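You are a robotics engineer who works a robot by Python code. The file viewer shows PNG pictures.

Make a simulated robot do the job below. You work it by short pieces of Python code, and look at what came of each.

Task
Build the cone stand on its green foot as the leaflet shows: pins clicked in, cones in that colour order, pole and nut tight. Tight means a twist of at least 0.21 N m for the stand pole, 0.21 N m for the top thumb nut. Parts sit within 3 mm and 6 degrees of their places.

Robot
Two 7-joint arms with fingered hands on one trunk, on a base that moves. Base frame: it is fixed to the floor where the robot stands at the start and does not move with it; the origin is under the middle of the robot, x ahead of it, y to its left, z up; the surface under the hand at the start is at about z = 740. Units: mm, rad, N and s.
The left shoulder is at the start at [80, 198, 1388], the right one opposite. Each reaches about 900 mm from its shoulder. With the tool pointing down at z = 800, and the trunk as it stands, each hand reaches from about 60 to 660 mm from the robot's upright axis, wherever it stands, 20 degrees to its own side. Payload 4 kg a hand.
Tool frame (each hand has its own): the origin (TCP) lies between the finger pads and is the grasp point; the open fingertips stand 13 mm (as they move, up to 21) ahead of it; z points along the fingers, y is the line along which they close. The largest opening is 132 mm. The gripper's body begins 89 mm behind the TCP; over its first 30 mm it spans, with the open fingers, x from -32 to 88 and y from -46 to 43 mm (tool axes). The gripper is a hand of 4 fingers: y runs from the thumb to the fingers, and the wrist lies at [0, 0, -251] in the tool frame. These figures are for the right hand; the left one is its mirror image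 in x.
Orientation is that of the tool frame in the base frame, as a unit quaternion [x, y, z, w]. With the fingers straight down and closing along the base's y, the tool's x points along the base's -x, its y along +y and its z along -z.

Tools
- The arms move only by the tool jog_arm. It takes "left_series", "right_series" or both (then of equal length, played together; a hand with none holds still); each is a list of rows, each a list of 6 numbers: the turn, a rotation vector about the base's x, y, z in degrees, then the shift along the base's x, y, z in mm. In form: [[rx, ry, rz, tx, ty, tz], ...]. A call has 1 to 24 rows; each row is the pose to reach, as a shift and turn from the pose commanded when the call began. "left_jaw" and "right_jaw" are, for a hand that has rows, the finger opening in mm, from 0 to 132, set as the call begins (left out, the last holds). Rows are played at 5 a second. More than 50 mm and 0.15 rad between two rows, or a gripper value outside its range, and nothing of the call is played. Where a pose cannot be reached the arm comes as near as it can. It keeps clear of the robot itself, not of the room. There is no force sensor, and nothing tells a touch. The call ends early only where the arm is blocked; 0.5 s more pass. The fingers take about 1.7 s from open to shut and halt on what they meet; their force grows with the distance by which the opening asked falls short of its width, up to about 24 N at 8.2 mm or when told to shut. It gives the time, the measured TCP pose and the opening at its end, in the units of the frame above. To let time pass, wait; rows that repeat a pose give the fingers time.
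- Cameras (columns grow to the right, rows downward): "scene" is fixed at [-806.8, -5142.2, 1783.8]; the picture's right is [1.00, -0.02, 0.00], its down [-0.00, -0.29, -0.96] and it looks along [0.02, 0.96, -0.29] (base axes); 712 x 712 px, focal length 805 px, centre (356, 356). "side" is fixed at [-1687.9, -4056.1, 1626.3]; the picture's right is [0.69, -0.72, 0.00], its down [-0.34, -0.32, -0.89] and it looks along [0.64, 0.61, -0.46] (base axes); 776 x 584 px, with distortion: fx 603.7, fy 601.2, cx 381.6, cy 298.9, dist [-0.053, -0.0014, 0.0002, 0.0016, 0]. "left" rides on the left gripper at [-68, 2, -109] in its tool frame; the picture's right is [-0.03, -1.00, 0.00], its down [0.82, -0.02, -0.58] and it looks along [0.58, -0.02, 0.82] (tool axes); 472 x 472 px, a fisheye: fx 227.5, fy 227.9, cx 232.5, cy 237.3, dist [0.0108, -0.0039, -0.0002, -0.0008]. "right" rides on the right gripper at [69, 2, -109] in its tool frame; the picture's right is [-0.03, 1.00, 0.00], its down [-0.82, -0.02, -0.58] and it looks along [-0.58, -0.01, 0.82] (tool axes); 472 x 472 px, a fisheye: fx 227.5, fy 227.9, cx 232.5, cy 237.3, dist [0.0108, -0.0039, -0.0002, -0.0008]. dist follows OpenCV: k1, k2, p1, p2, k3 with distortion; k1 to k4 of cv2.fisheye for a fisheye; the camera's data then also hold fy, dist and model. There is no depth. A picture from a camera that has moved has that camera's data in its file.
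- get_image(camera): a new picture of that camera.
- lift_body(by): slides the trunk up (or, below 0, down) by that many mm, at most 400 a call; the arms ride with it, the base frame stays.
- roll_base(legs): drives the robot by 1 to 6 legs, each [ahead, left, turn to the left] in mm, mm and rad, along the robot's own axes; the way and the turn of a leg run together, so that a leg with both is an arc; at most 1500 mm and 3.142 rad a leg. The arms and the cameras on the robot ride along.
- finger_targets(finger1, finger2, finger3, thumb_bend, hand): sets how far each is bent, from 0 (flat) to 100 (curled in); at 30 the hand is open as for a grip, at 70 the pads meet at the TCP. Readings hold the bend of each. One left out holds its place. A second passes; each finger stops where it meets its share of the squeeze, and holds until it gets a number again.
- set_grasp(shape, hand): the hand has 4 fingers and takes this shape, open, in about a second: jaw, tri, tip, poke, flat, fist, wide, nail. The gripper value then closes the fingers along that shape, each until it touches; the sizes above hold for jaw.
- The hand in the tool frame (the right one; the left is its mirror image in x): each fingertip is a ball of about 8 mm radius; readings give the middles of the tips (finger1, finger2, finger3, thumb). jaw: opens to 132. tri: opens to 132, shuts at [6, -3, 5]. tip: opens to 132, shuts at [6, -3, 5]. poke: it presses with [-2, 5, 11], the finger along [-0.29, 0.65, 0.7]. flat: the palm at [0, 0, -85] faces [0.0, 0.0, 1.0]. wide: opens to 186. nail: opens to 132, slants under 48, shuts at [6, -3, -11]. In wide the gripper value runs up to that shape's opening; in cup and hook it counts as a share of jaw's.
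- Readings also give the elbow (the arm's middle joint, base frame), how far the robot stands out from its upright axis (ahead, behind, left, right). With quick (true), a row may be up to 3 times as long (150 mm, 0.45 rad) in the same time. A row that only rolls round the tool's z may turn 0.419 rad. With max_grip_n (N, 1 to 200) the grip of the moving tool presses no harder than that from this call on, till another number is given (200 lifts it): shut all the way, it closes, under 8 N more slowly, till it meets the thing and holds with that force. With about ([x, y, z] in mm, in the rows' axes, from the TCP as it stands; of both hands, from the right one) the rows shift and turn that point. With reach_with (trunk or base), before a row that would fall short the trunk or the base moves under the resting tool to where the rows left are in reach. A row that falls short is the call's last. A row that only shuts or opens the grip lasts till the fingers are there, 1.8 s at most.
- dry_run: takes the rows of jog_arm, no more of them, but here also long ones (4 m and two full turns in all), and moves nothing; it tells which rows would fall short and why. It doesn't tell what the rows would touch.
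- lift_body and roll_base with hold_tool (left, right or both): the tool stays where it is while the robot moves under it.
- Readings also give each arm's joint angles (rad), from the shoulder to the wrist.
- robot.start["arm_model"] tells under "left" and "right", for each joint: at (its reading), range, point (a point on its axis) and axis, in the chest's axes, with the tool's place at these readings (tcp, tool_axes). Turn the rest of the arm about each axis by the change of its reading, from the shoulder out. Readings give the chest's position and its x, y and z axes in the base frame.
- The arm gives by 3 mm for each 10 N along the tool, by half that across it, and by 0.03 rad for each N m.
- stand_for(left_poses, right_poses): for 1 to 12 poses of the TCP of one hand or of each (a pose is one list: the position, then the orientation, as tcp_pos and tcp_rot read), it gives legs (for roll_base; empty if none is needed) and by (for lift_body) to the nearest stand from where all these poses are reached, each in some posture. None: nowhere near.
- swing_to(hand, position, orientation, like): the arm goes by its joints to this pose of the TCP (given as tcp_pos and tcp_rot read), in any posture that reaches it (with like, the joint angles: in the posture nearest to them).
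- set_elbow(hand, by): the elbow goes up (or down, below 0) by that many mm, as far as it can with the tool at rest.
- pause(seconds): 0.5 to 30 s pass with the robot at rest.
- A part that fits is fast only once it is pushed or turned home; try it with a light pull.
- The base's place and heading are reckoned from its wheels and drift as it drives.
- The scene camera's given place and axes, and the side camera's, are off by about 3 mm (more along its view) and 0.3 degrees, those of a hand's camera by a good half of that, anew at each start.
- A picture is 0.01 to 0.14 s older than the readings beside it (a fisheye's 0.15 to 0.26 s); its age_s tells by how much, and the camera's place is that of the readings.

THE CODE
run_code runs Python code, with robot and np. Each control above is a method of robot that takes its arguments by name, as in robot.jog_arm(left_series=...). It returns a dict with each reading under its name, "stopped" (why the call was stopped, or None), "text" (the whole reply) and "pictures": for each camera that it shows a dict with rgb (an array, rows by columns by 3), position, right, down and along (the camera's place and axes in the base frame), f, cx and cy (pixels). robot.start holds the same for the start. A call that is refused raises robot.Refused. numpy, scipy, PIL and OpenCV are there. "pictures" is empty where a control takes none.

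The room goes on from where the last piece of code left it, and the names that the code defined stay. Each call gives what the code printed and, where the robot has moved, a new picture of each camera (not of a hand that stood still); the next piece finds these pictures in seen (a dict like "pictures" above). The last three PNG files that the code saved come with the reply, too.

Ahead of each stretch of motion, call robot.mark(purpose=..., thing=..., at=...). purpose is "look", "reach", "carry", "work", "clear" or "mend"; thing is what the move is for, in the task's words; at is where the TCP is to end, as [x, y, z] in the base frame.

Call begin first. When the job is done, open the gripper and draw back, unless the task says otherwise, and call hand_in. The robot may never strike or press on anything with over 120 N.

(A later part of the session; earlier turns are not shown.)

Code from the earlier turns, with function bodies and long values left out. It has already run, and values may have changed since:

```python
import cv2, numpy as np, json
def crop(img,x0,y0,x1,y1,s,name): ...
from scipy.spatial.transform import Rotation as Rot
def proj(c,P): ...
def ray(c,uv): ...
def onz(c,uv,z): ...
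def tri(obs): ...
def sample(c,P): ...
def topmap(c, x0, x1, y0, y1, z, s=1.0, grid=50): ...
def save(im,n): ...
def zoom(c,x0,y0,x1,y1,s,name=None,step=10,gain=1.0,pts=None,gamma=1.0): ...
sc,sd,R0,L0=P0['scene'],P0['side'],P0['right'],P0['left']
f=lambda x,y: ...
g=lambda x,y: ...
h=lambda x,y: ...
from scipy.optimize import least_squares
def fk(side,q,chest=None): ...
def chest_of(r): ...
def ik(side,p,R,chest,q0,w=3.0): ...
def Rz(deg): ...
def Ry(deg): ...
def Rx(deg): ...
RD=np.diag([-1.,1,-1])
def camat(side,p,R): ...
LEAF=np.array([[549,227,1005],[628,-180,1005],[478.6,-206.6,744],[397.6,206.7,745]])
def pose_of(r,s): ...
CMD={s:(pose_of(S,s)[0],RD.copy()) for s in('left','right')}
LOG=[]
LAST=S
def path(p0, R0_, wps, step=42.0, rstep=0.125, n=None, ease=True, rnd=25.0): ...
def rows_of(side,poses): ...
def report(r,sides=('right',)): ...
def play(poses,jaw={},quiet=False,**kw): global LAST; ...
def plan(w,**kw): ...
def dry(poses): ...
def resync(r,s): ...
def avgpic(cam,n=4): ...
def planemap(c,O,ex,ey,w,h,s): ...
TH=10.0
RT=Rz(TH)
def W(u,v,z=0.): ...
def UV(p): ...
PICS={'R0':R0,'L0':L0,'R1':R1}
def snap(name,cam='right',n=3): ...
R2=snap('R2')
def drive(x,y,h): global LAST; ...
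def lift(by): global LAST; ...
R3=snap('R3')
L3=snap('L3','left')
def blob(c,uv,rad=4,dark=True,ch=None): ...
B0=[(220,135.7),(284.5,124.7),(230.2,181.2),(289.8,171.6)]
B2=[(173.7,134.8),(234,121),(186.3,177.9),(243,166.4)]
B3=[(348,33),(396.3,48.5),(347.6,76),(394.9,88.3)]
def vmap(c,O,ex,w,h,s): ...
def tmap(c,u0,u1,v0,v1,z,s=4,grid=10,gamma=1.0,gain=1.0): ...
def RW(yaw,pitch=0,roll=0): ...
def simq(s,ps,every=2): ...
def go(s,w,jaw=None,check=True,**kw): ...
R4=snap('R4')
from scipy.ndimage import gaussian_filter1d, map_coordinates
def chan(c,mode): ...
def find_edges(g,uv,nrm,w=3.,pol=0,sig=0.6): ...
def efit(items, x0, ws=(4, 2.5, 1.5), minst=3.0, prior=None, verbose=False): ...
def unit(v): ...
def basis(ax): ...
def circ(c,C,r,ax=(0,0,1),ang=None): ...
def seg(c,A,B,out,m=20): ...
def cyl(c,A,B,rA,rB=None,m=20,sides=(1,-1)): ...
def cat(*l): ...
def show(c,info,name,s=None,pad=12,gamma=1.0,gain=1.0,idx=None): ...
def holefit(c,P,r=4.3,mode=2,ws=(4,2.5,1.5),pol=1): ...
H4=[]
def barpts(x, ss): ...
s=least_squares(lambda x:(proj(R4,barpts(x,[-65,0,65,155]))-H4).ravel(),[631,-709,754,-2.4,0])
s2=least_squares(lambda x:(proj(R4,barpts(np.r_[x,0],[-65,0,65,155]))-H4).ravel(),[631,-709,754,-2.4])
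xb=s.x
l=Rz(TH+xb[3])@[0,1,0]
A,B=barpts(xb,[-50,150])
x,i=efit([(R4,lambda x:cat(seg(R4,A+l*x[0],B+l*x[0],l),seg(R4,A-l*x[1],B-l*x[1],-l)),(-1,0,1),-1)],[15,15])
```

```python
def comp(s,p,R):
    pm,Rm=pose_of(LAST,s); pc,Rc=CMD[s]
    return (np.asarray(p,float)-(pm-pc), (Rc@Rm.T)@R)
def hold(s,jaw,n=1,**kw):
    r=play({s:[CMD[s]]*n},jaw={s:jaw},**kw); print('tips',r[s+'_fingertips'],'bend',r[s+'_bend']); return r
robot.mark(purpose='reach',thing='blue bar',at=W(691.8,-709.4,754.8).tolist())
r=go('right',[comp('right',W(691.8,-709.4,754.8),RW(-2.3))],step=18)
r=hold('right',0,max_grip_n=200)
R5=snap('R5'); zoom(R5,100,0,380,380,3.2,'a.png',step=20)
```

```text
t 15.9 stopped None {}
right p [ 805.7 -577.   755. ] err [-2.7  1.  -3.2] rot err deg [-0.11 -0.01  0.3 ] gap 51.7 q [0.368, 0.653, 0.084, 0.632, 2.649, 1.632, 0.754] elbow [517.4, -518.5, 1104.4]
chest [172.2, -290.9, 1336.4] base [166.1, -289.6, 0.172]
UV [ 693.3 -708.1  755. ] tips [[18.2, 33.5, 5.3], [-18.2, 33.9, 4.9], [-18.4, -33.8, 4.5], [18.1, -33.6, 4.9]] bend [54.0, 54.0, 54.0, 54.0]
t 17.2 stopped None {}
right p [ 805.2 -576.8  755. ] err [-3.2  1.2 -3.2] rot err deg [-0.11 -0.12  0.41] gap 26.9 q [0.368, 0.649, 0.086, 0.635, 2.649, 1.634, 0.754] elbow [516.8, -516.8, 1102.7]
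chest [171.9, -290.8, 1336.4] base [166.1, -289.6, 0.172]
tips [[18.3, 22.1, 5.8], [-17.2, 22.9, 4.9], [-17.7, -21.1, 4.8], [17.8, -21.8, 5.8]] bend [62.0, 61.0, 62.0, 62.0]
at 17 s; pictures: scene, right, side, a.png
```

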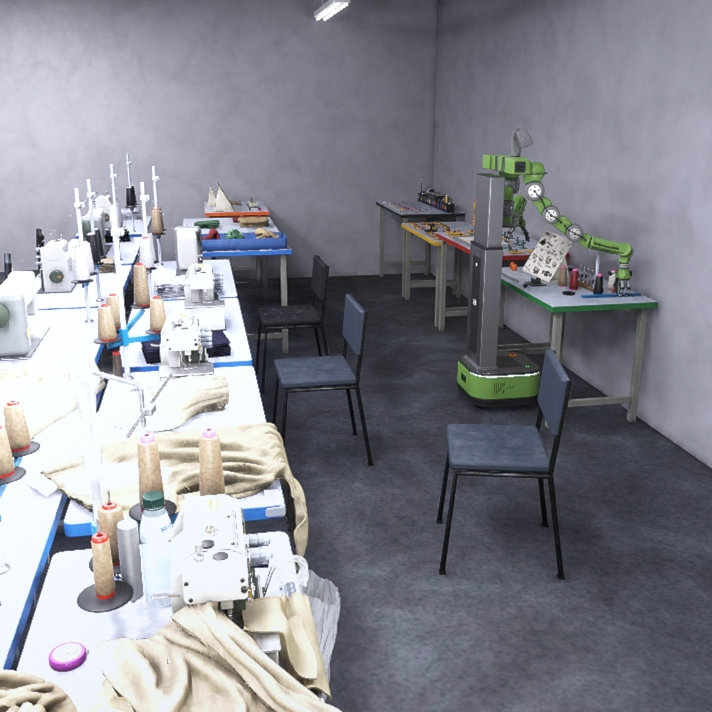

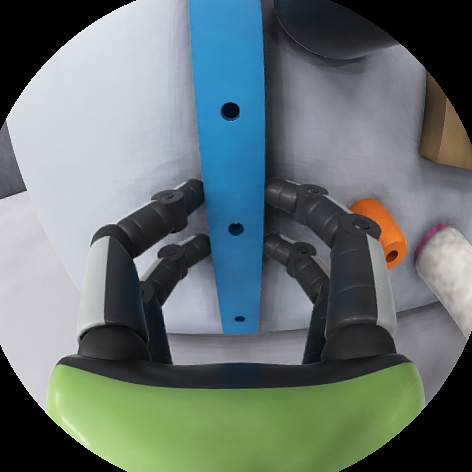

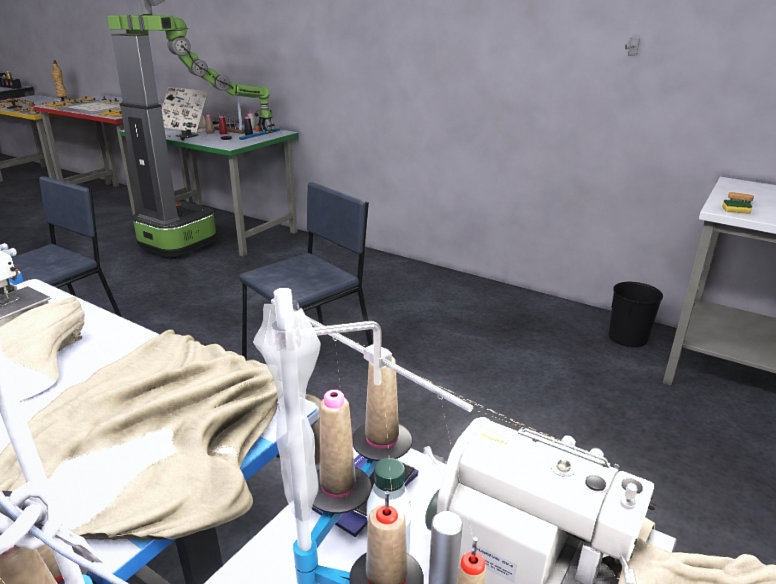

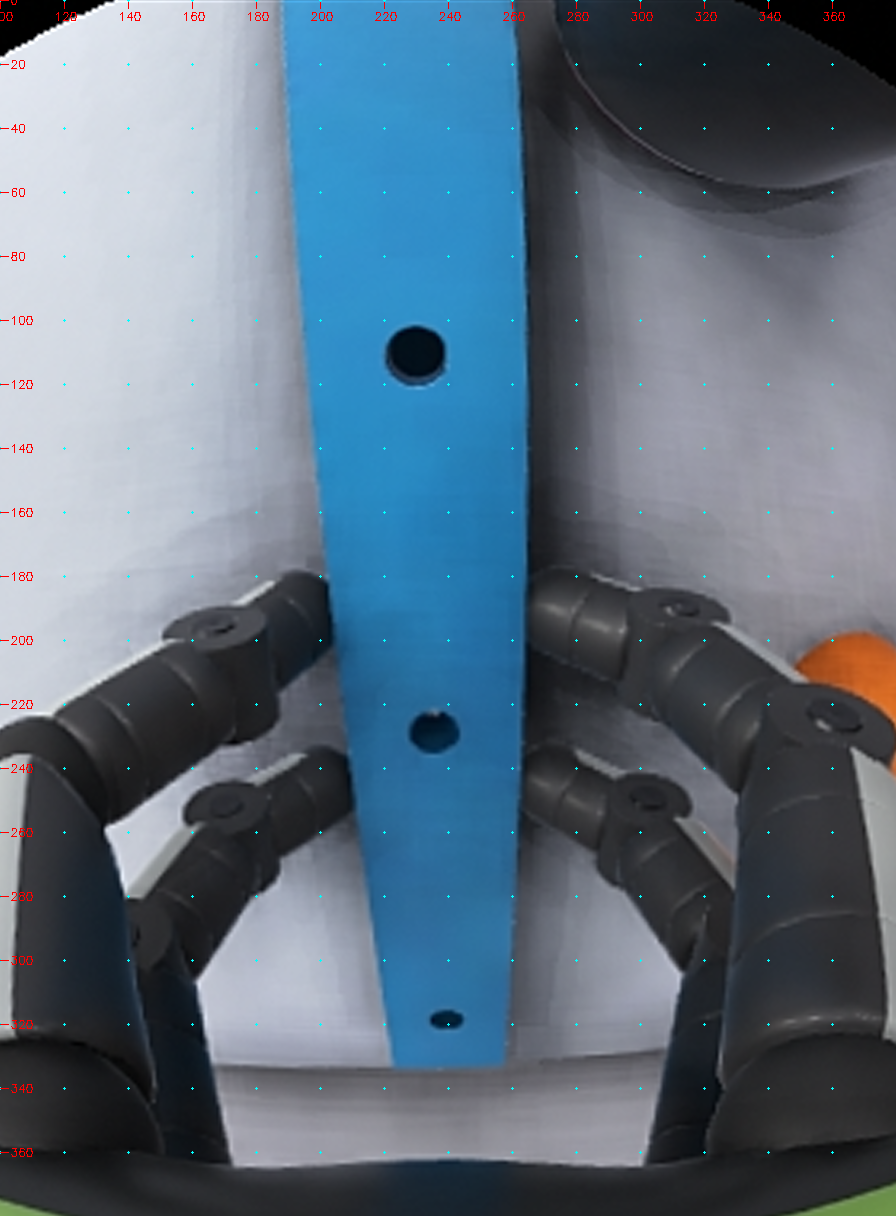

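```python
OBS={ # name:(u,v,z0,z1,r)
 'pole':(620,-543,740,1016,10),'tan':(484,-373,740,868,28),'red':(509,-482,740,868,28),'black':(539,-620,740,868,28),'white':(737,-527,740,868,28),
 'pin1':(615,-484,740,856,5),'pin2':(615,-434,740,856,5),'pin3':(615,-384,740,856,5),'pin4':(615,-334,740,856,5),
 'stud':(335.6,-302.1,740,797,5),'footblock':(335.6,-302.1,740,781,33),'nut':(237,-384,740,765,16),
 'hR':(712,-612,740,785,18),'hL1':(377,158,740,785,18),'hL2':(384,228,740,785,18),'hL3':(744,220,740,785,18)}
LF=UV(LEAF)
def leafdist(P):
    O=LF[3]; a=LF[2]-LF[3]; b=LF[0]-LF[3]; b=b*1.02
    s=np.clip((P-O)@a/(a@a),-0.01,1.01); t=np.clip((P-O)@b/(b@b),0,1); d=np.linalg.norm(P-(O+s[:,None]*a+t[:,None]*b),axis=1)
    for vv in (55,-205):   # ribs behind
        uu=np.clip(P[:,0],500,615); zt=740+(615-uu)/(615-545)*205; zz=np.clip(P[:,2],740,np.minimum(zt,740+(uu-427)/np.tan(np.radians(30))))
        d=np.minimum(d,np.linalg.norm(P-np.c_[uu,np.full(len(P),vv),zz],axis=1))
    return d
def handpts(side,gap=50):
    g=gap/2+8; pts=[]
    for x in(18,-18):
        for sy in(1,-1):
            k=max(60,g-2)
            pts+=[(x,sy*g,5,8),(x,sy*(g+k)/2,-14,11),(x,sy*k,-42,13),(x,sy*(k+35)/2,-65,13),(x,sy*32,-92,15),(x,sy*28,-115,17)]
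    pts+=[(0,0,-140,36),(0,0,-175,32),(0,0,-215,42),(0,0,-251,55),(72,0,-112,17),(50,0,-130,12)]
    p=np.array(pts,float)
    if side=='left': p[:,0]*=-1
    return p
def clear(s,ps,held=None,gap=50,skip=(),arm=True,top=6):
    q=LAST[s+'_joint angles']; H=handpts(s,gap); best={}; prev=CMD[s]; qs=[]
    for k,(p,R) in enumerate(ps):
        if arm:
            q,e=ik(s,p,R,chest_of(LAST),q); J=fk(s,q,chest_of(LAST))[2]; qs.append(np.r_[q,e])
        for fr in(.33,.66,1):
            pp=prev[0]+(p-prev[0])*fr; RR=Rot.from_rotvec(Rot.from_matrix(R@prev[1].T).as_rotvec()*fr).as_matrix()@prev[1]
            sets={'hand':np.c_[H[:,:3]@RR.T+pp,H[:,3]]}
            if held is not None: sets['held']=np.c_[held[:,:3]@RR.T+pp,held[:,3]]
            if arm and fr==1:
                t=np.linspace(0,1,9)[:,None]; sets['arm']=np.vstack([np.c_[J[4]*(1-t)+J[5]*t,np.full(9,43)],np.c_[J[3]*(1-t)+J[4]*t,np.full(9,55)]])
            for nm,A in sets.items():
                P=UV(A[:,:3]); ds={'leaf':leafdist(P),'table':P[:,2]-740,'wall':850-P[:,0]}
                for o,(u,v,z0,z1,rr) in OBS.items():
                    dr=np.hypot(P[:,0]-u,P[:,1]-v)-rr; dz=np.maximum(P[:,2]-z1,z0-P[:,2]); ds[o]=np.where((dr>0)&(dz>0),np.hypot(dr,dz),np.maximum(dr,dz))
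                for o,d in ds.items():
                    if o in skip: continue
                    m=(d-A[:,3]).min()
                    if m<best.get((nm,o),(1e9,))[0]: best[(nm,o)]=(m,k)
        prev=(p,R)
    print('rows',len(ps),'clear:',[(a+'/'+b,round(v[0]),v[1]) for (a,b),v in sorted(best.items(),key=lambda kv:kv[1][0])[:top]])
    if arm:
        qs=np.array(qs); print('qmin',np.round(qs.min(0),2),'qmax',np.round(qs.max(0),2),'end',np.round(qs[-1],2))
barheld=np.array([(x,y,7,8) for x in np.arange(-113,236,12) for y in(-9,9)],float)
w=[(W(690,-709,800),RW(-2.4)),(W(640,-700,905),RW(-5)),(W(520,-620,910),RW(-8)),(W(445,-530,908),RW(8)),(W(365,-400,890),RW(62)),(W(335.6,-270,850),RW(88)),comp('right',W(335.6,-241,832),RW(90))]
ps=plan({'right':w},step=38); clear('right',ps['right'],barheld,30,skip=('table',)); print(dry(ps))
```

```text
rows 24 clear: [('held/tan', 12, 16), ('held/pole', 15, 9), ('hand/hR', 17, 0), ('held/red', 19, 13), ('held/stud', 23, 23), ('held/black', 24, 6)]
qmin [-1.09 -0.93  0.16  0.7   2.02  1.75  0.11  0.  ] qmax [0.39 0.6  1.09 1.9  2.6  2.67 0.7  0.03] end [-1.09 -0.5   0.8   1.55  2.28  2.33  0.23  0.01]
every row is in reach
right fingertips at the last pose, as now bent (base frame): [[354.0, -201.0, 827.0], [347.0, -165.0, 828.0], [390.0, -158.0, 827.0], [397.0, -193.0, 826.0]]
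at 17 s; pictures: scene, side
```

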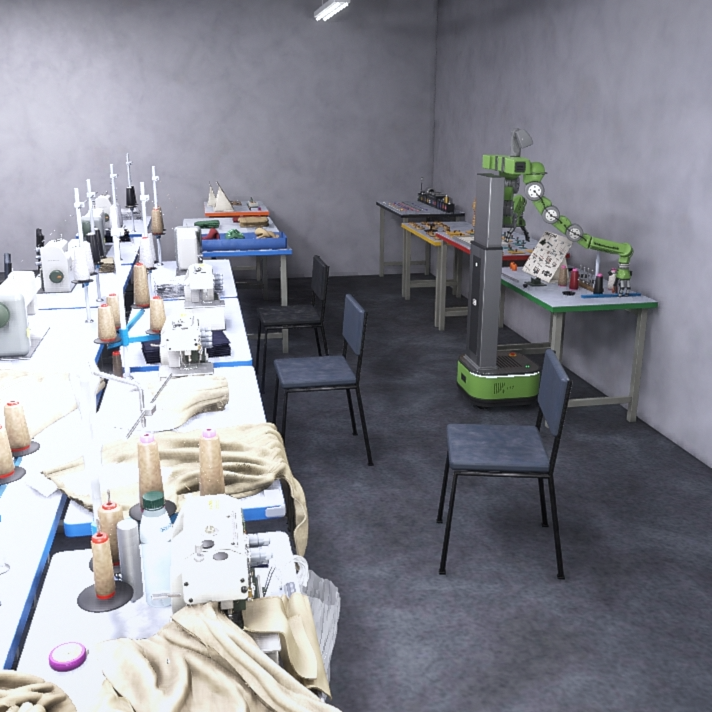

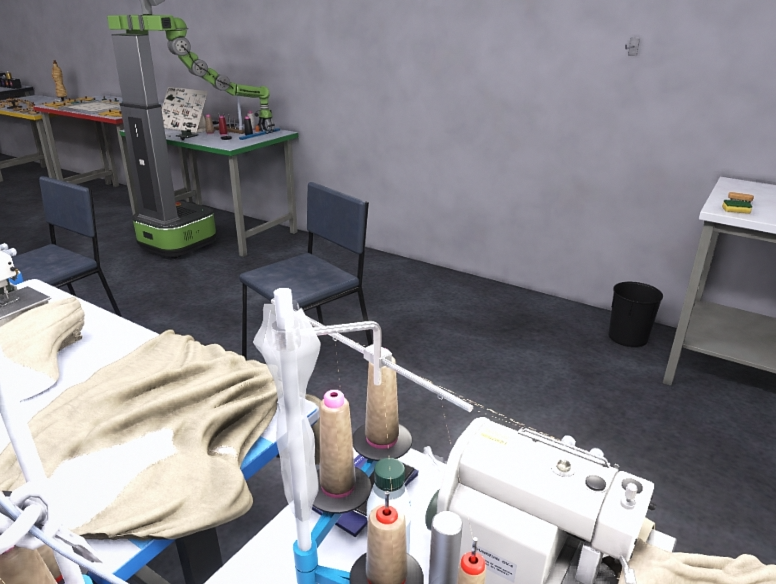

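```python
def toolcam(c):
    t,M=CAMT[c['side']]; d=dict(c); d['position']=t; d['right'],d['down'],d['along']=M[:,0],M[:,1],M[:,2]; return d
def camstat(side):
    ts=[];Ms=[]
    for c in PICS.values():
        if c.get('side')==side:
            p,R=pose_of(c['rd'],side); ts.append(R.T@(c['position']-p)); Ms.append(R.T@np.array([c['right'],c['down'],c['along']]).T)
    ts=np.array(ts); m=Rot.from_matrix(np.array(Ms)); print(np.round(ts,1).tolist(),np.round(np.degrees((m*m.mean().inv()).as_rotvec()),2).tolist())
    return ts.mean(0),m.mean().as_matrix()
robot.mark(purpose='carry',thing='blue bar',at=W(335.6,-241,785).tolist())
r=go('right',[(W(690,-709,805),CMD['right'][1])],step=22)
R6=snap('R6')
CAMT={s:camstat(s) for s in('left','right')}; print(CAMT)
def bar_in_tool(c,x0=(61,0,0,0,0)):
    ct=toolcam(c)
    def geo(x):
        d=Rz(x[3])@Ry(x[4])@[1,0,0]; return np.array(x[:3]),d,Rz(x[3])@[0,1,0]
    def f(x):
        o,d,l=geo(x); n=np.cross(d,l)
        return cat(*[circ(ct,o+s*d,4.35,n,np.arange(0,360,20)) for s in(0,-65,-155)])
    def g(x):
        o,d,l=geo(x); return cat(*[seg(ct,o+30*d+sg*16*l,o-170*d+sg*16*l,sg*l,30) for sg in(1,-1)])
    x,i=efit([(ct,f,2,1),(ct,g,(-1,0,1),-1)],x0,ws=(5,3,1.5)); return x,i
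for c in(R5,R6):
    x,i=bar_in_tool(c); print(np.round(x,2),i['rms'],i['n'])
show(R6,i,'a.png')
```

```text
t 18.5 stopped None {}
right p [ 798.6 -576.   802.5] err [-4.   2.4 -2.5] rot err deg [ 0.01 -0.23  0.3 ] gap 27.6 q [0.37, 0.489, 0.267, 0.808, 2.534, 1.892, 0.634] elbow [494.4, -513.5, 1092.5]
chest [172.2, -291.0, 1336.4] base [166.1, -289.6, 0.172]
UV [ 686.4 -705.9  802.5] tips [[17.9, 20.8, 5.6], [-17.8, 22.0, 4.7], [-17.6, -20.8, 4.7], [17.7, -20.5, 5.2]] bend [62.0, 62.0, 63.0, 62.0]
[[-66.6, 2.9, -108.8], [-64.5, 2.3, -109.1]] [[-0.12, 0.0, -0.08], [0.12, -0.0, 0.08]]
[[67.5, 2.7, -109.2], [67.7, 2.3, -110.4], [68.3, 2.3, -109.4], [69.2, 1.3, -107.7], [68.6, 1.1, -107.9]] [[0.07, 0.11, 0.07], [-0.11, 0.07, 0.03], [-0.12, -0.03, 0.04], [-0.0, -0.06, -0.07], [0.16, -0.09, -0.06]]
{'left': (array([ -65.54702829,    2.59856189, -108.92429635]), array([[-0.02560448,  0.81689876,  0.57621248],
       [-0.99967068, -0.01993375, -0.01616105],
       [-0.00171586, -0.57643652,  0.81714013]])), 'right': (array([  68.25753651,    1.94232478, -108.92785144]), array([[-2.55090729e-02, -8.15894315e-01, -5.77638082e-01],
       [ 9.99674515e-01, -2.10441308e-02, -1.44224969e-02],
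       [-3.88658092e-04, -5.77817975e-01,  8.16165570e-01]]))}
[61.12  0.62  1.24 -1.15  0.09] 0.19343568806246 [54, 60]
[61.14  1.29  0.7  -0.76 -0.71] 0.37889071080995945 [52, 56]
at 18 s; pictures: scene, right, side, a.png
```

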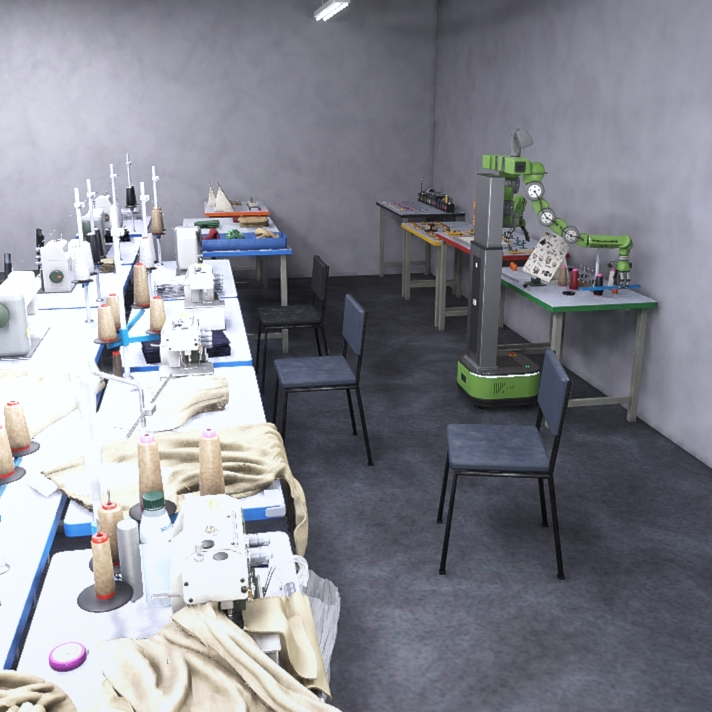

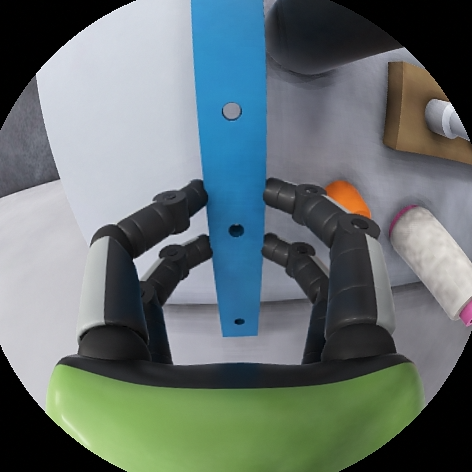

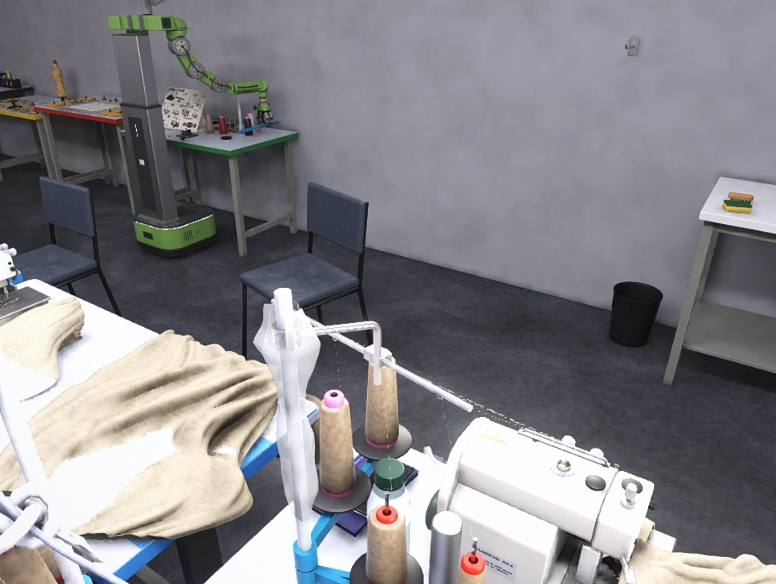

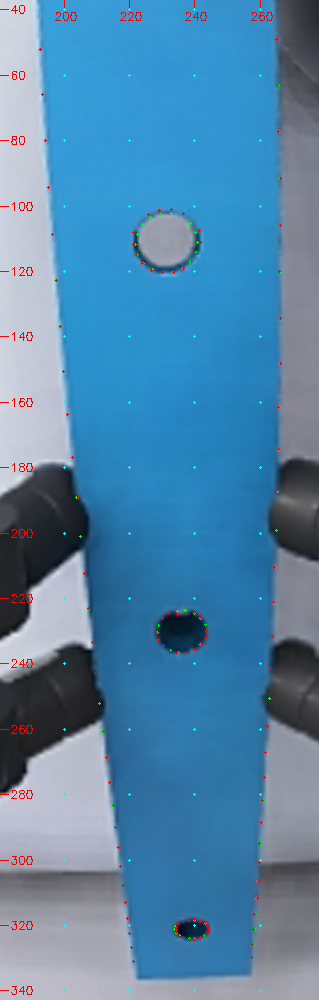

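```python
CAMT['right']=(np.array([68.6,2.0,-109.]),CAMT['right'][1]); CAMT['left']=(np.array([-67.6,2.0,-109.]),CAMT['left'][1])
w=[(W(650,-706,912),RW(-5)),(W(520,-628,918),RW(-10)),(W(438,-535,916),RW(6)),(W(360,-400,903),RW(62)),(W(335.6,-275,862),RW(88)),comp('right',W(335.6,-241,832),RW(90))]
ps=plan({'right':w},step=40); clear('right',ps['right'],barheld,30,skip=('table',))
r=play(ps); R7=snap('R7'); zoom(R7,100,0,380,300,4,'a.png',step=20,gamma=.7)
x,i=bar_in_tool(R7); print(np.round(x,2),i['rms'],i['n'])
```

```text
rows 23 clear: [('held/stud', 23, 22), ('held/tan', 23, 15), ('held/pole', 24, 8), ('held/red', 29, 12), ('held/black', 32, 4), ('hand/black', 34, 5)]
qmin [-1.08 -0.98  0.34  0.85  1.99  2.01  0.09  0.  ] qmax [0.39 0.45 1.13 1.92 2.47 2.7  0.58 0.03] end [-1.08 -0.5   0.8   1.55  2.28  2.33  0.22  0.01]
!!! time: 21.3
left_tcp_pos: [354.4, 229.1, 944.0]
left_tcp_rot: [0.765, -0.645, -0.002, 0.002]
left_finger_gap: 131.7
left_shape: jaw
left_bend: [30.0, 30.0, 30.0, 30.0]
left_fingertips: [[-17.7, 73.6, 4.8], [17.9, 73.3, 4.6], [17.8, -73.9, 4.1], [-17.8, -74.8, 5.0]]
left_joint angles: [0.981, -0.63, 1.421, 1.182, 2.079, 2.597, -2.046]
left_elbow: [232.3, -41.7, 1109.7]
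right_tcp_pos: [580.5, -495.2, 914.8]
right_tcp_rot: [-0.06, 0.998, -0.004, 0.006]
right_finger_gap: 27.6
right_shape: jaw
right_bend: [62.0, 62.0, 63.0, 62.0]
right_fingertips: [[17.9, 20.8, 5.6], [-17.8, 22.0, 4.7], [-17.6, -20.8, 4.7], [17.5, -19.6, 4.3]]
right_joint angles: [0.246, -0.621, 1.051, 1.604, 1.97, 2.717, 0.208]
right_elbow: [285.9, -472.4, 1065.7]
right joints allow a turn about the tool's z of: [2.793, -0.698]
trunk travel left (down, up): [-748.0, 92.0]
robot x, y, heading: [166.1, -289.6, 0.172]
stands out: [419.0, 275.0, 575.0, 333.0]
chest position: [172.4, -291.2, 1336.4]
chest axes: [[0.9854, 0.17, -0.0023], [-0.17, 0.9855, 0.0004], [0.0023, 0.0, 1.0]]
stopped in row 10 (right hand): the arm was blocked (arm near the robot's body); the commanded pose is now the measured one
t 21.3 stopped stopped in row 10 (right hand): the arm was blocked (arm near the robot's body); the commanded pose is now the measured one {}
right p [ 580.5 -495.2  914.8] err [ 204.1 -313.7   80.3] rot err deg [ 8.000e-02 -1.080e+00 -9.282e+01] gap 27.6 q [0.246, -0.621, 1.051, 1.604, 1.97, 2.717, 0.208] elbow [285.9, -472.4, 1065.7]
chest [172.4, -291.2, 1336.4] base [166.1, -289.6, 0.172]
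[61.48  1.38  1.08 -0.7  -0.99] 0.22862389547556028 [51, 56]
at 21 s; pictures: scene, right, side, a.png
```

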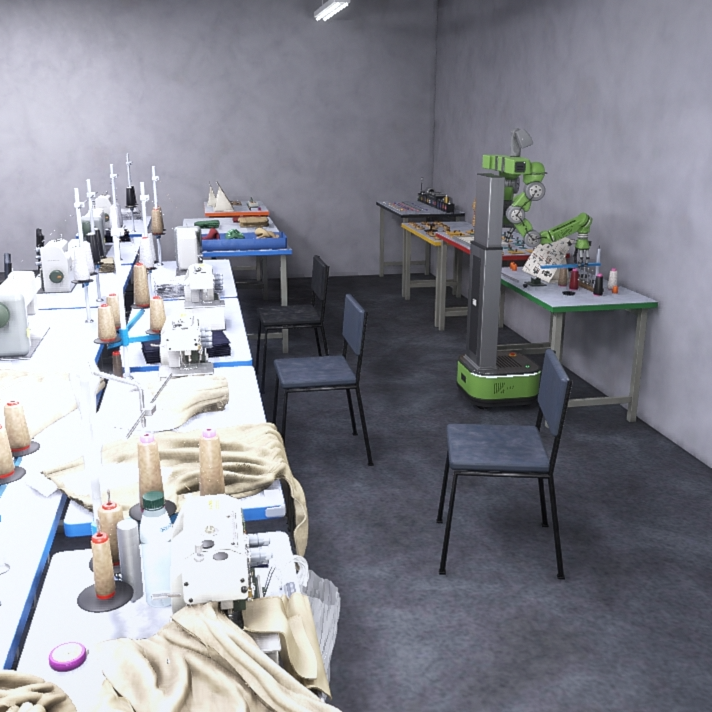

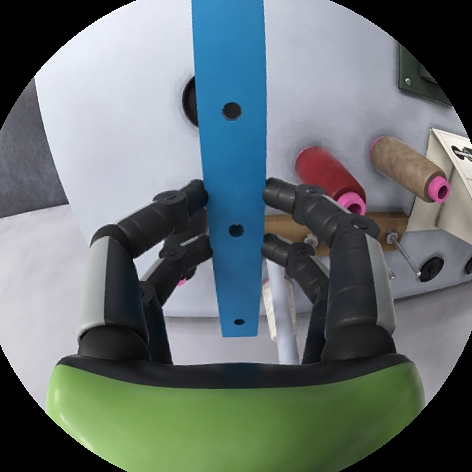

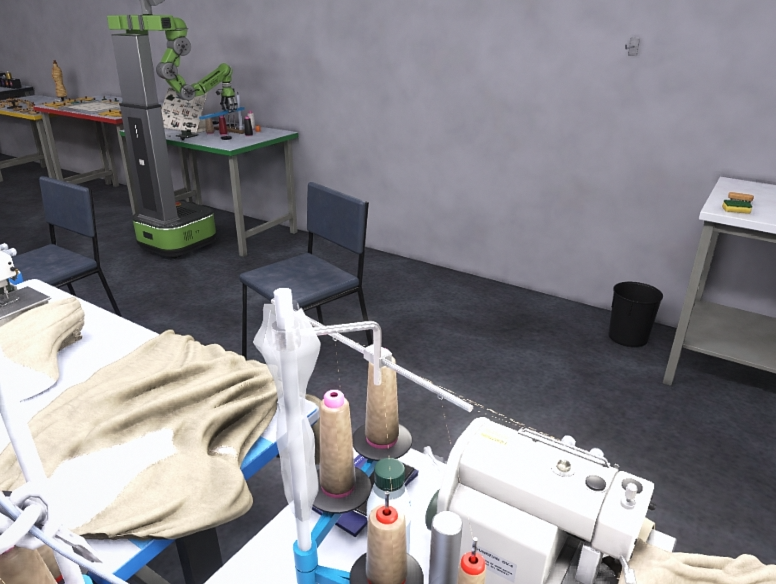

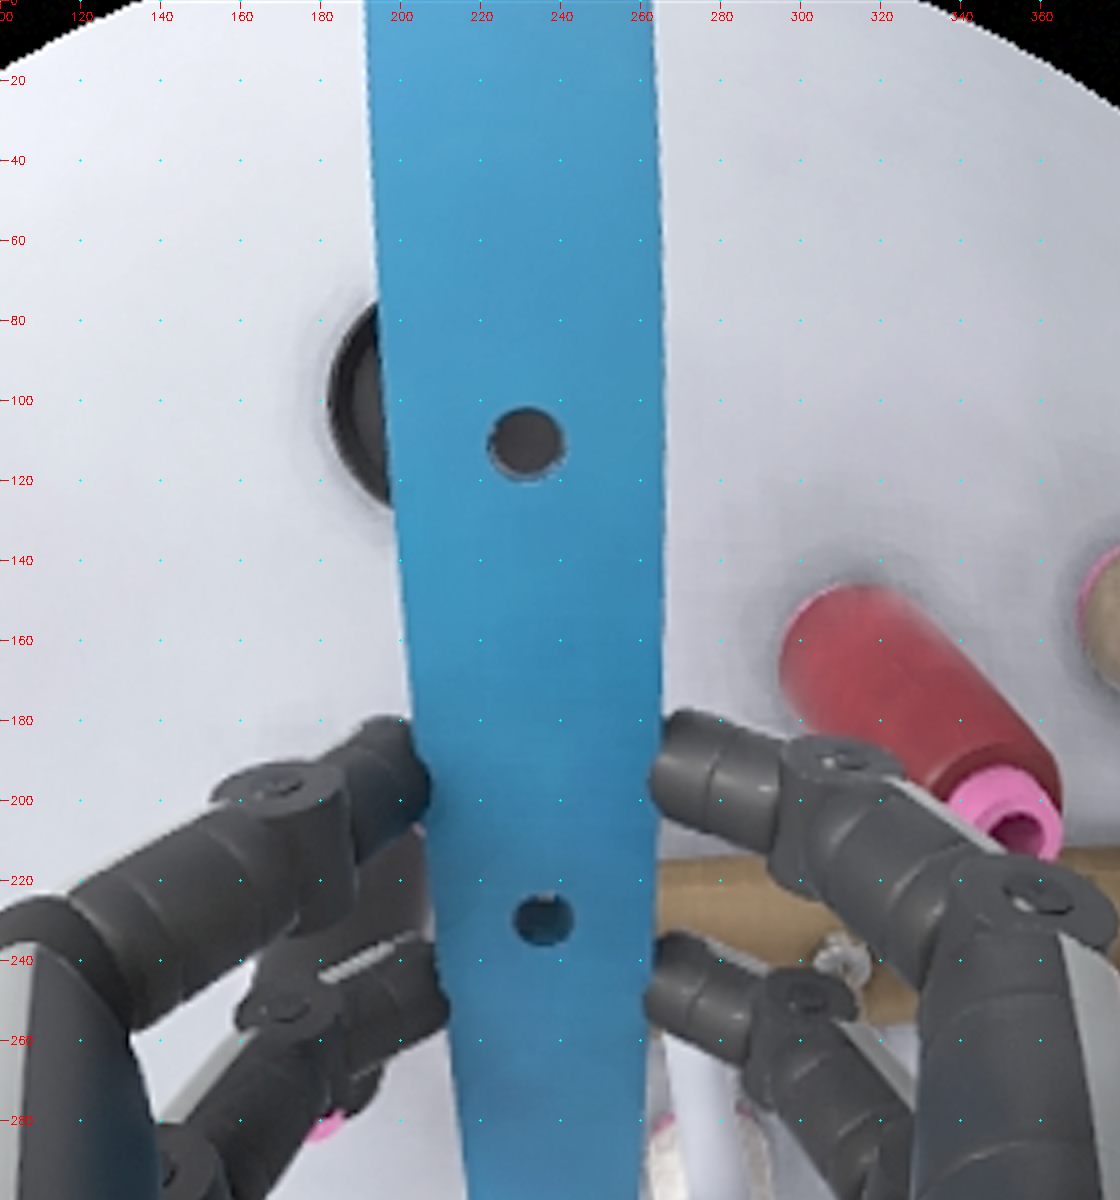

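```python
resync(LAST,'right')
q=LAST['right_joint angles']; print(np.round(fk('right',q)[2][2:4]),np.round(UV(CMD['right'][0])))
for k in range(7,15):
    p,R=ps['right'][k]; qq,e=ik('right',p,R,chest_of(LAST),q); print(k+1,np.round(UV(p)),np.round(qq,2),np.round(fk('right',qq)[2][2:4]).tolist())
for L in LOG: print(L['right_joint angles'],np.round(fk('right',L['right_joint angles'])[2][2:4]).tolist(),L['stopped'] is not None)
print(np.round(fk('left',LAST['left_joint angles'])[2][2:4]))
zoom(seen['side'],90,0,290,170,6,'a.png',step=0); zoom(seen['scene'],460,120,660,320,5,'b.png',step=0)
```

```text
[[ -17. -173. -136.]
 [  82. -198. -274.]] [ 486. -588.  915.]
8 [ 493. -597.  917.] [ 0.27 -0.59  1.08  1.53  1.95  2.75  0.19] [[-12.0, -173.0, -140.0], [96.0, -202.0, -270.0]]
9 [ 467. -567.  917.] [ 0.19 -0.71  1.09  1.65  1.96  2.74  0.18] [[-30.0, -177.0, -128.0], [64.0, -195.0, -270.0]]
10 [ 441. -537.  916.] [ 0.09 -0.8   1.06  1.77  1.97  2.73  0.19] [[-43.0, -186.0, -116.0], [34.0, -193.0, -270.0]]
11 [ 428. -517.  914.] [ 0.01 -0.85  1.04  1.82  1.99  2.71  0.17] [[-49.0, -196.0, -111.0], [19.0, -197.0, -269.0]]
12 [ 418. -500.  913.] [-0.07 -0.87  1.02  1.86  2.01  2.68  0.14] [[-51.0, -206.0, -108.0], [9.0, -202.0, -268.0]]
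13 [ 408. -483.  911.] [-0.15 -0.9   1.    1.89  2.03  2.66  0.12] [[-53.0, -217.0, -105.0], [1.0, -209.0, -268.0]]
14 [ 398. -466.  909.] [-0.24 -0.91  0.99  1.92  2.04  2.64  0.1 ] [[-52.0, -228.0, -102.0], [-5.0, -217.0, -267.0]]
15 [ 388. -449.  908.] [-0.33 -0.93  0.97  1.94  2.06  2.62  0.08] [[-50.0, -241.0, -101.0], [-8.0, -227.0, -267.0]]
[0.255, -0.698, 1.178, 1.51, 2.066, 2.618, 0.234] [[-27.0, -170.0, -128.0], [79.0, -198.0, -261.0]] True
[-0.888, -0.681, 0.311, 2.196, 2.217, 1.377, 1.902] [[11.0, -279.0, -130.0], [-6.0, -300.0, -300.0]] False
[0.023, -0.681, 1.133, 1.59, 1.927, 2.775, 0.328] [[-28.0, -195.0, -130.0], [78.0, -197.0, -265.0]] False
[0.023, -0.684, 1.136, 1.59, 1.925, 2.777, 0.328] [[-29.0, -195.0, -130.0], [77.0, -197.0, -265.0]] False
[0.023, -0.675, 1.121, 1.597, 1.93, 2.772, 0.333] [[-28.0, -195.0, -131.0], [78.0, -197.0, -267.0]] False
[0.382, 0.508, 0.258, 0.787, 2.545, 1.883, 0.616] [[153.0, -228.0, -146.0], [285.0, -281.0, -242.0]] False
[0.368, 0.653, 0.084, 0.632, 2.649, 1.632, 0.754] [[172.0, -234.0, -133.0], [303.0, -284.0, -233.0]] False
[0.368, 0.649, 0.086, 0.635, 2.649, 1.634, 0.754] [[172.0, -234.0, -133.0], [302.0, -284.0, -233.0]] False
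[0.37, 0.489, 0.267, 0.808, 2.534, 1.892, 0.634] [[151.0, -226.0, -148.0], [283.0, -277.0, -245.0]] False
[0.246, -0.621, 1.051, 1.604, 1.97, 2.717, 0.208] [[-17.0, -173.0, -136.0], [82.0, -198.0, -274.0]] True
[[  22.  116. -136.]
 [ 103.  236. -228.]]
at 21 s; pictures: a.png, b.png
```

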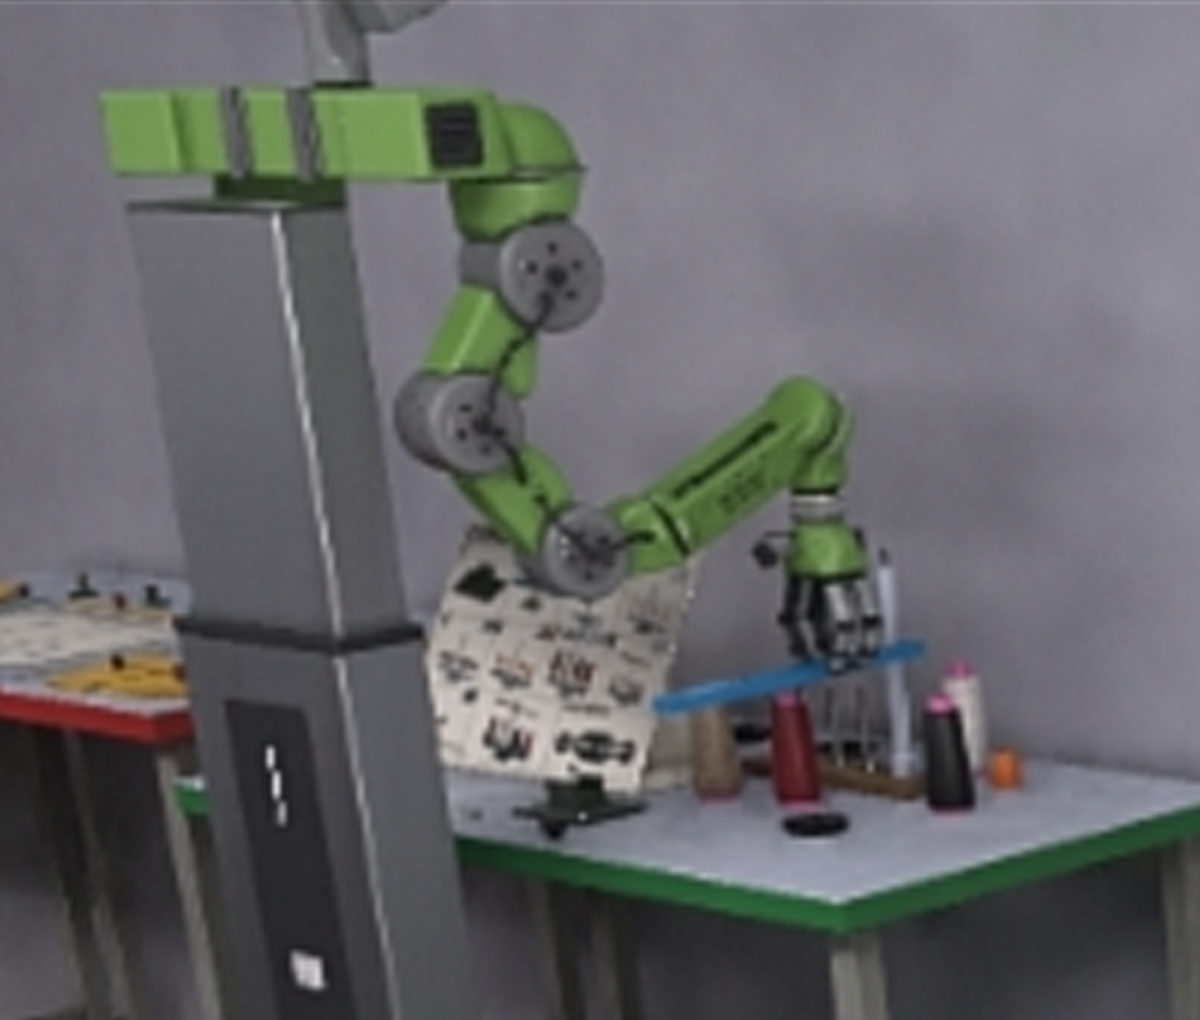

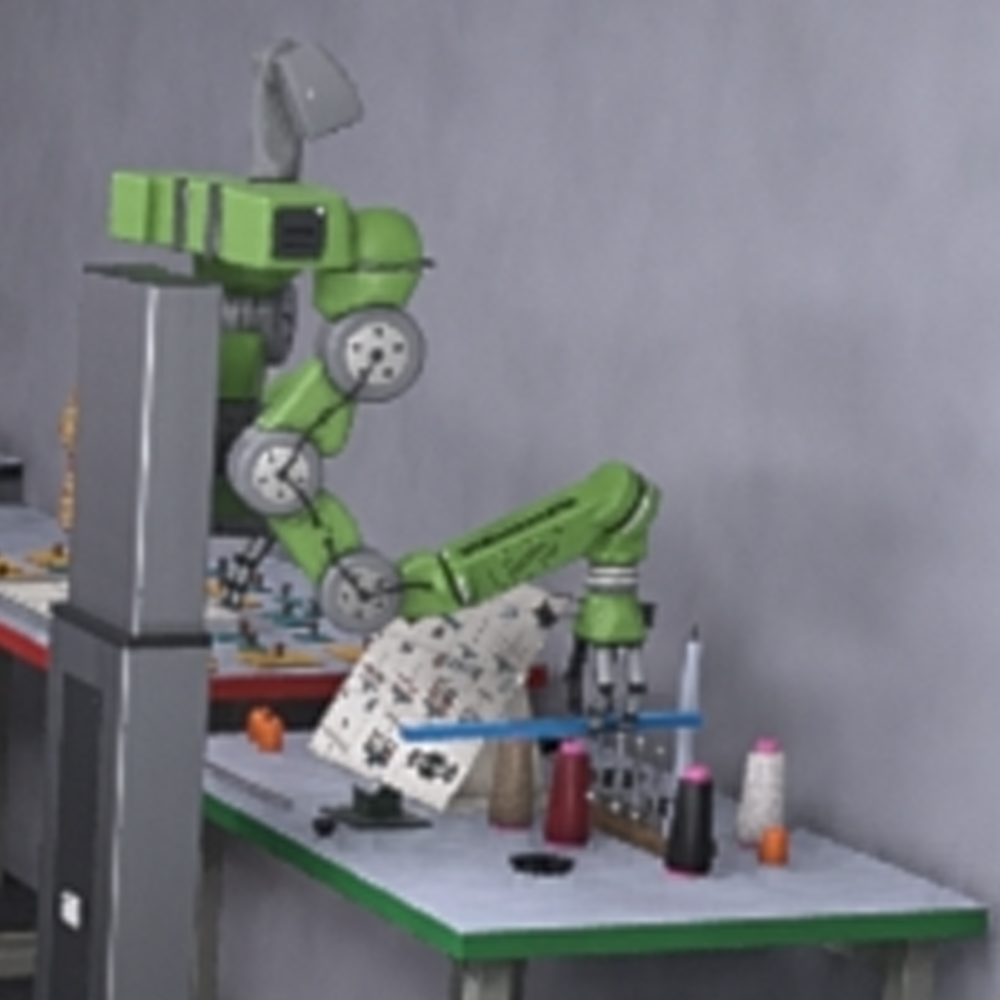

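```python
for z in(762,):print('pole base',np.round(UV(onz(R3,(221,220.5),z+5)),1))
print('pole shoulder',np.round(UV(tri([(R3,(213,354)),(sd,g(767,146)),(sc,f(773,292))])[0]),1) if False else '', np.round(UV(onz(R3,(213,354),996)),1))
def j3trace(s,ps):
    q=LAST[s+'_joint angles']; o=[]
    for p,R in ps:
        q,e=ik(s,p,R,chest_of(LAST),q); J=fk(s,q)[2][2]
        if J[0]<-15 and abs(J[1])<215: o.append(np.round(J[:2]).tolist())
    print('j3 near body',o)
w=[(W(477,-548,916),RW(-16)),(W(472,-500,916),RW(-20)),(W(452,-440,914),RW(0)),(W(385,-345,902),RW(52)),(W(338,-268,862),RW(86)),(W(335.6,-241,832),RW(90))]
ps=plan({'right':w},step=36); clear('right',ps['right'],barheld,30,skip=('table',)); j3trace('right',ps['right']); print(dry(ps))
```

```text
pole base [ 611.9 -543.3  767. ]
pole shoulder  [ 614.4 -542.7  996. ]
rows 20 clear: [('held/pole', 18, 2), ('held/stud', 21, 19), ('held/leaf', 23, 11), ('held/tan', 23, 10), ('held/red', 31, 5), ('hand/tan', 32, 10)]
qmin [-1.1  -0.73  0.72  1.59  1.84  2.35  0.16  0.  ] qmax [ 0.21 -0.46  1.04  1.79  2.26  2.86  0.64  0.01] end [-1.1  -0.46  0.72  1.59  2.26  2.35  0.22  0.01]
j3 near body [[-18.0, -177.0], [-21.0, -184.0], [-22.0, -196.0], [-23.0, -208.0]]
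every row is in reach
right fingertips at the last pose, as now bent (base frame): [[353.0, -201.0, 828.0], [346.0, -165.0, 828.0], [387.0, -158.0, 829.0], [394.0, -194.0, 829.0]]
at 21 s; pictures: scene, side
```

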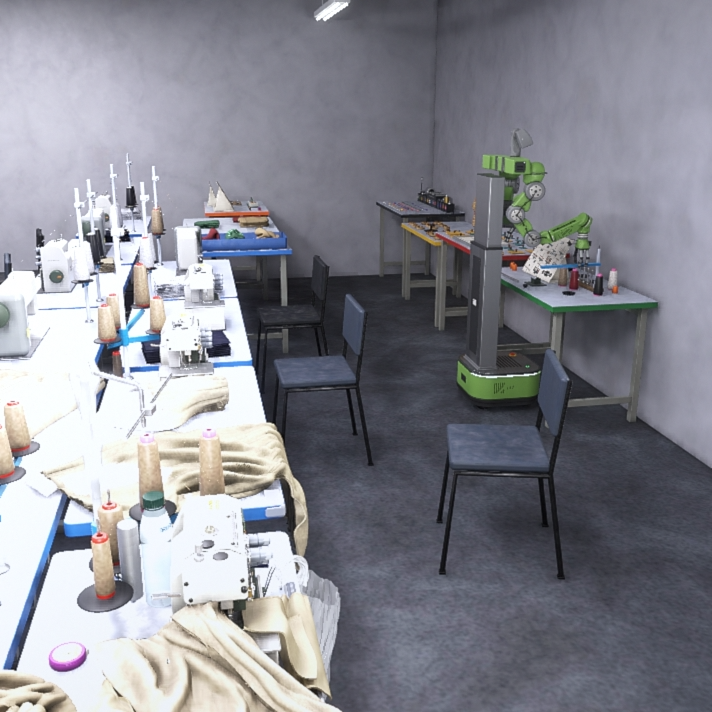

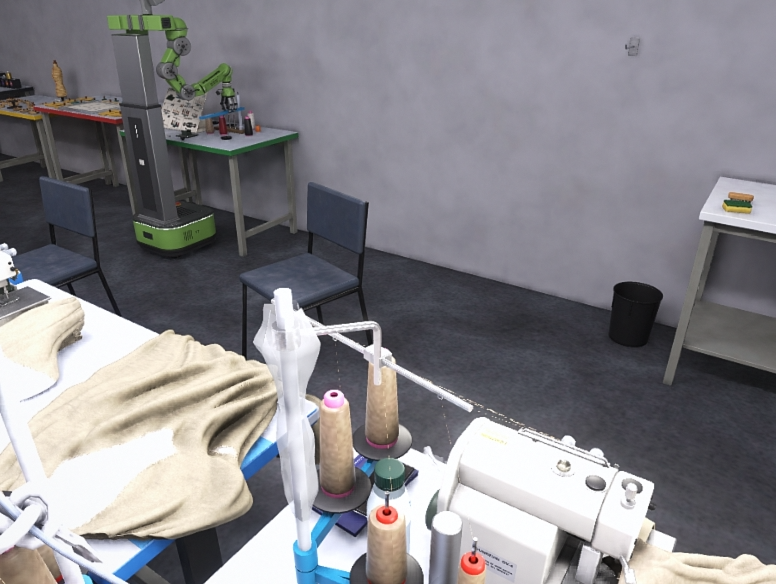

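```python
OBS['pole']=(613.5,-543,740,1016,9)
w=[(W(474,-548,916),RW(-19)),(W(467,-500,916),RW(-21)),(W(446,-440,914),RW(0)),(W(381,-345,902),RW(52)),(W(338,-268,862),RW(86)),(W(335.6,-241,832),RW(90))]
ps=plan({'right':w},step=36); clear('right',ps['right'],barheld,30,skip=('table',)); j3trace('right',ps['right'])
r=play(ps); R8=snap('R8'); zoom(R8,100,0,380,300,4,'a.png',step=20,gamma=.7)
x,i=bar_in_tool(R8); print(np.round(x,2),i['rms'],i['n'],r['right_fingertips'])
```

```text
rows 21 clear: [('held/pole', 18, 3), ('held/stud', 21, 20), ('held/tan', 23, 11), ('held/leaf', 26, 12), ('held/red', 31, 6), ('held/black', 32, 0)]
qmin [-1.1  -0.75  0.72  1.59  1.84  2.35  0.16  0.  ] qmax [ 0.21 -0.46  1.04  1.8   2.27  2.86  0.66  0.01] end [-1.1  -0.46  0.72  1.59  2.27  2.35  0.22  0.01]
j3 near body [[-18.0, -176.0], [-21.0, -181.0], [-23.0, -190.0], [-25.0, -203.0], [-26.0, -212.0]]
t 26.1 stopped None {}
right p [ 369.7 -179.   833.4] err [-2.7  0.1  1.4] rot err deg [ 0.    0.   -0.18] gap 27.6 q [-1.105, -0.501, 0.785, 1.539, 2.3, 2.3, 0.264] elbow [280.6, -472.2, 1040.7]
chest [169.2, -290.3, 1342.0] base [166.1, -289.6, 0.172]
[61.5   1.62  1.35 -0.55 -1.26] 0.2965371186271486 [49, 56] [[17.9, 20.8, 5.6], [-17.8, 22.0, 4.7], [-18.0, -19.6, 4.9], [17.5, -19.6, 4.3]]
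at 26 s; pictures: scene, right, side, a.png
```

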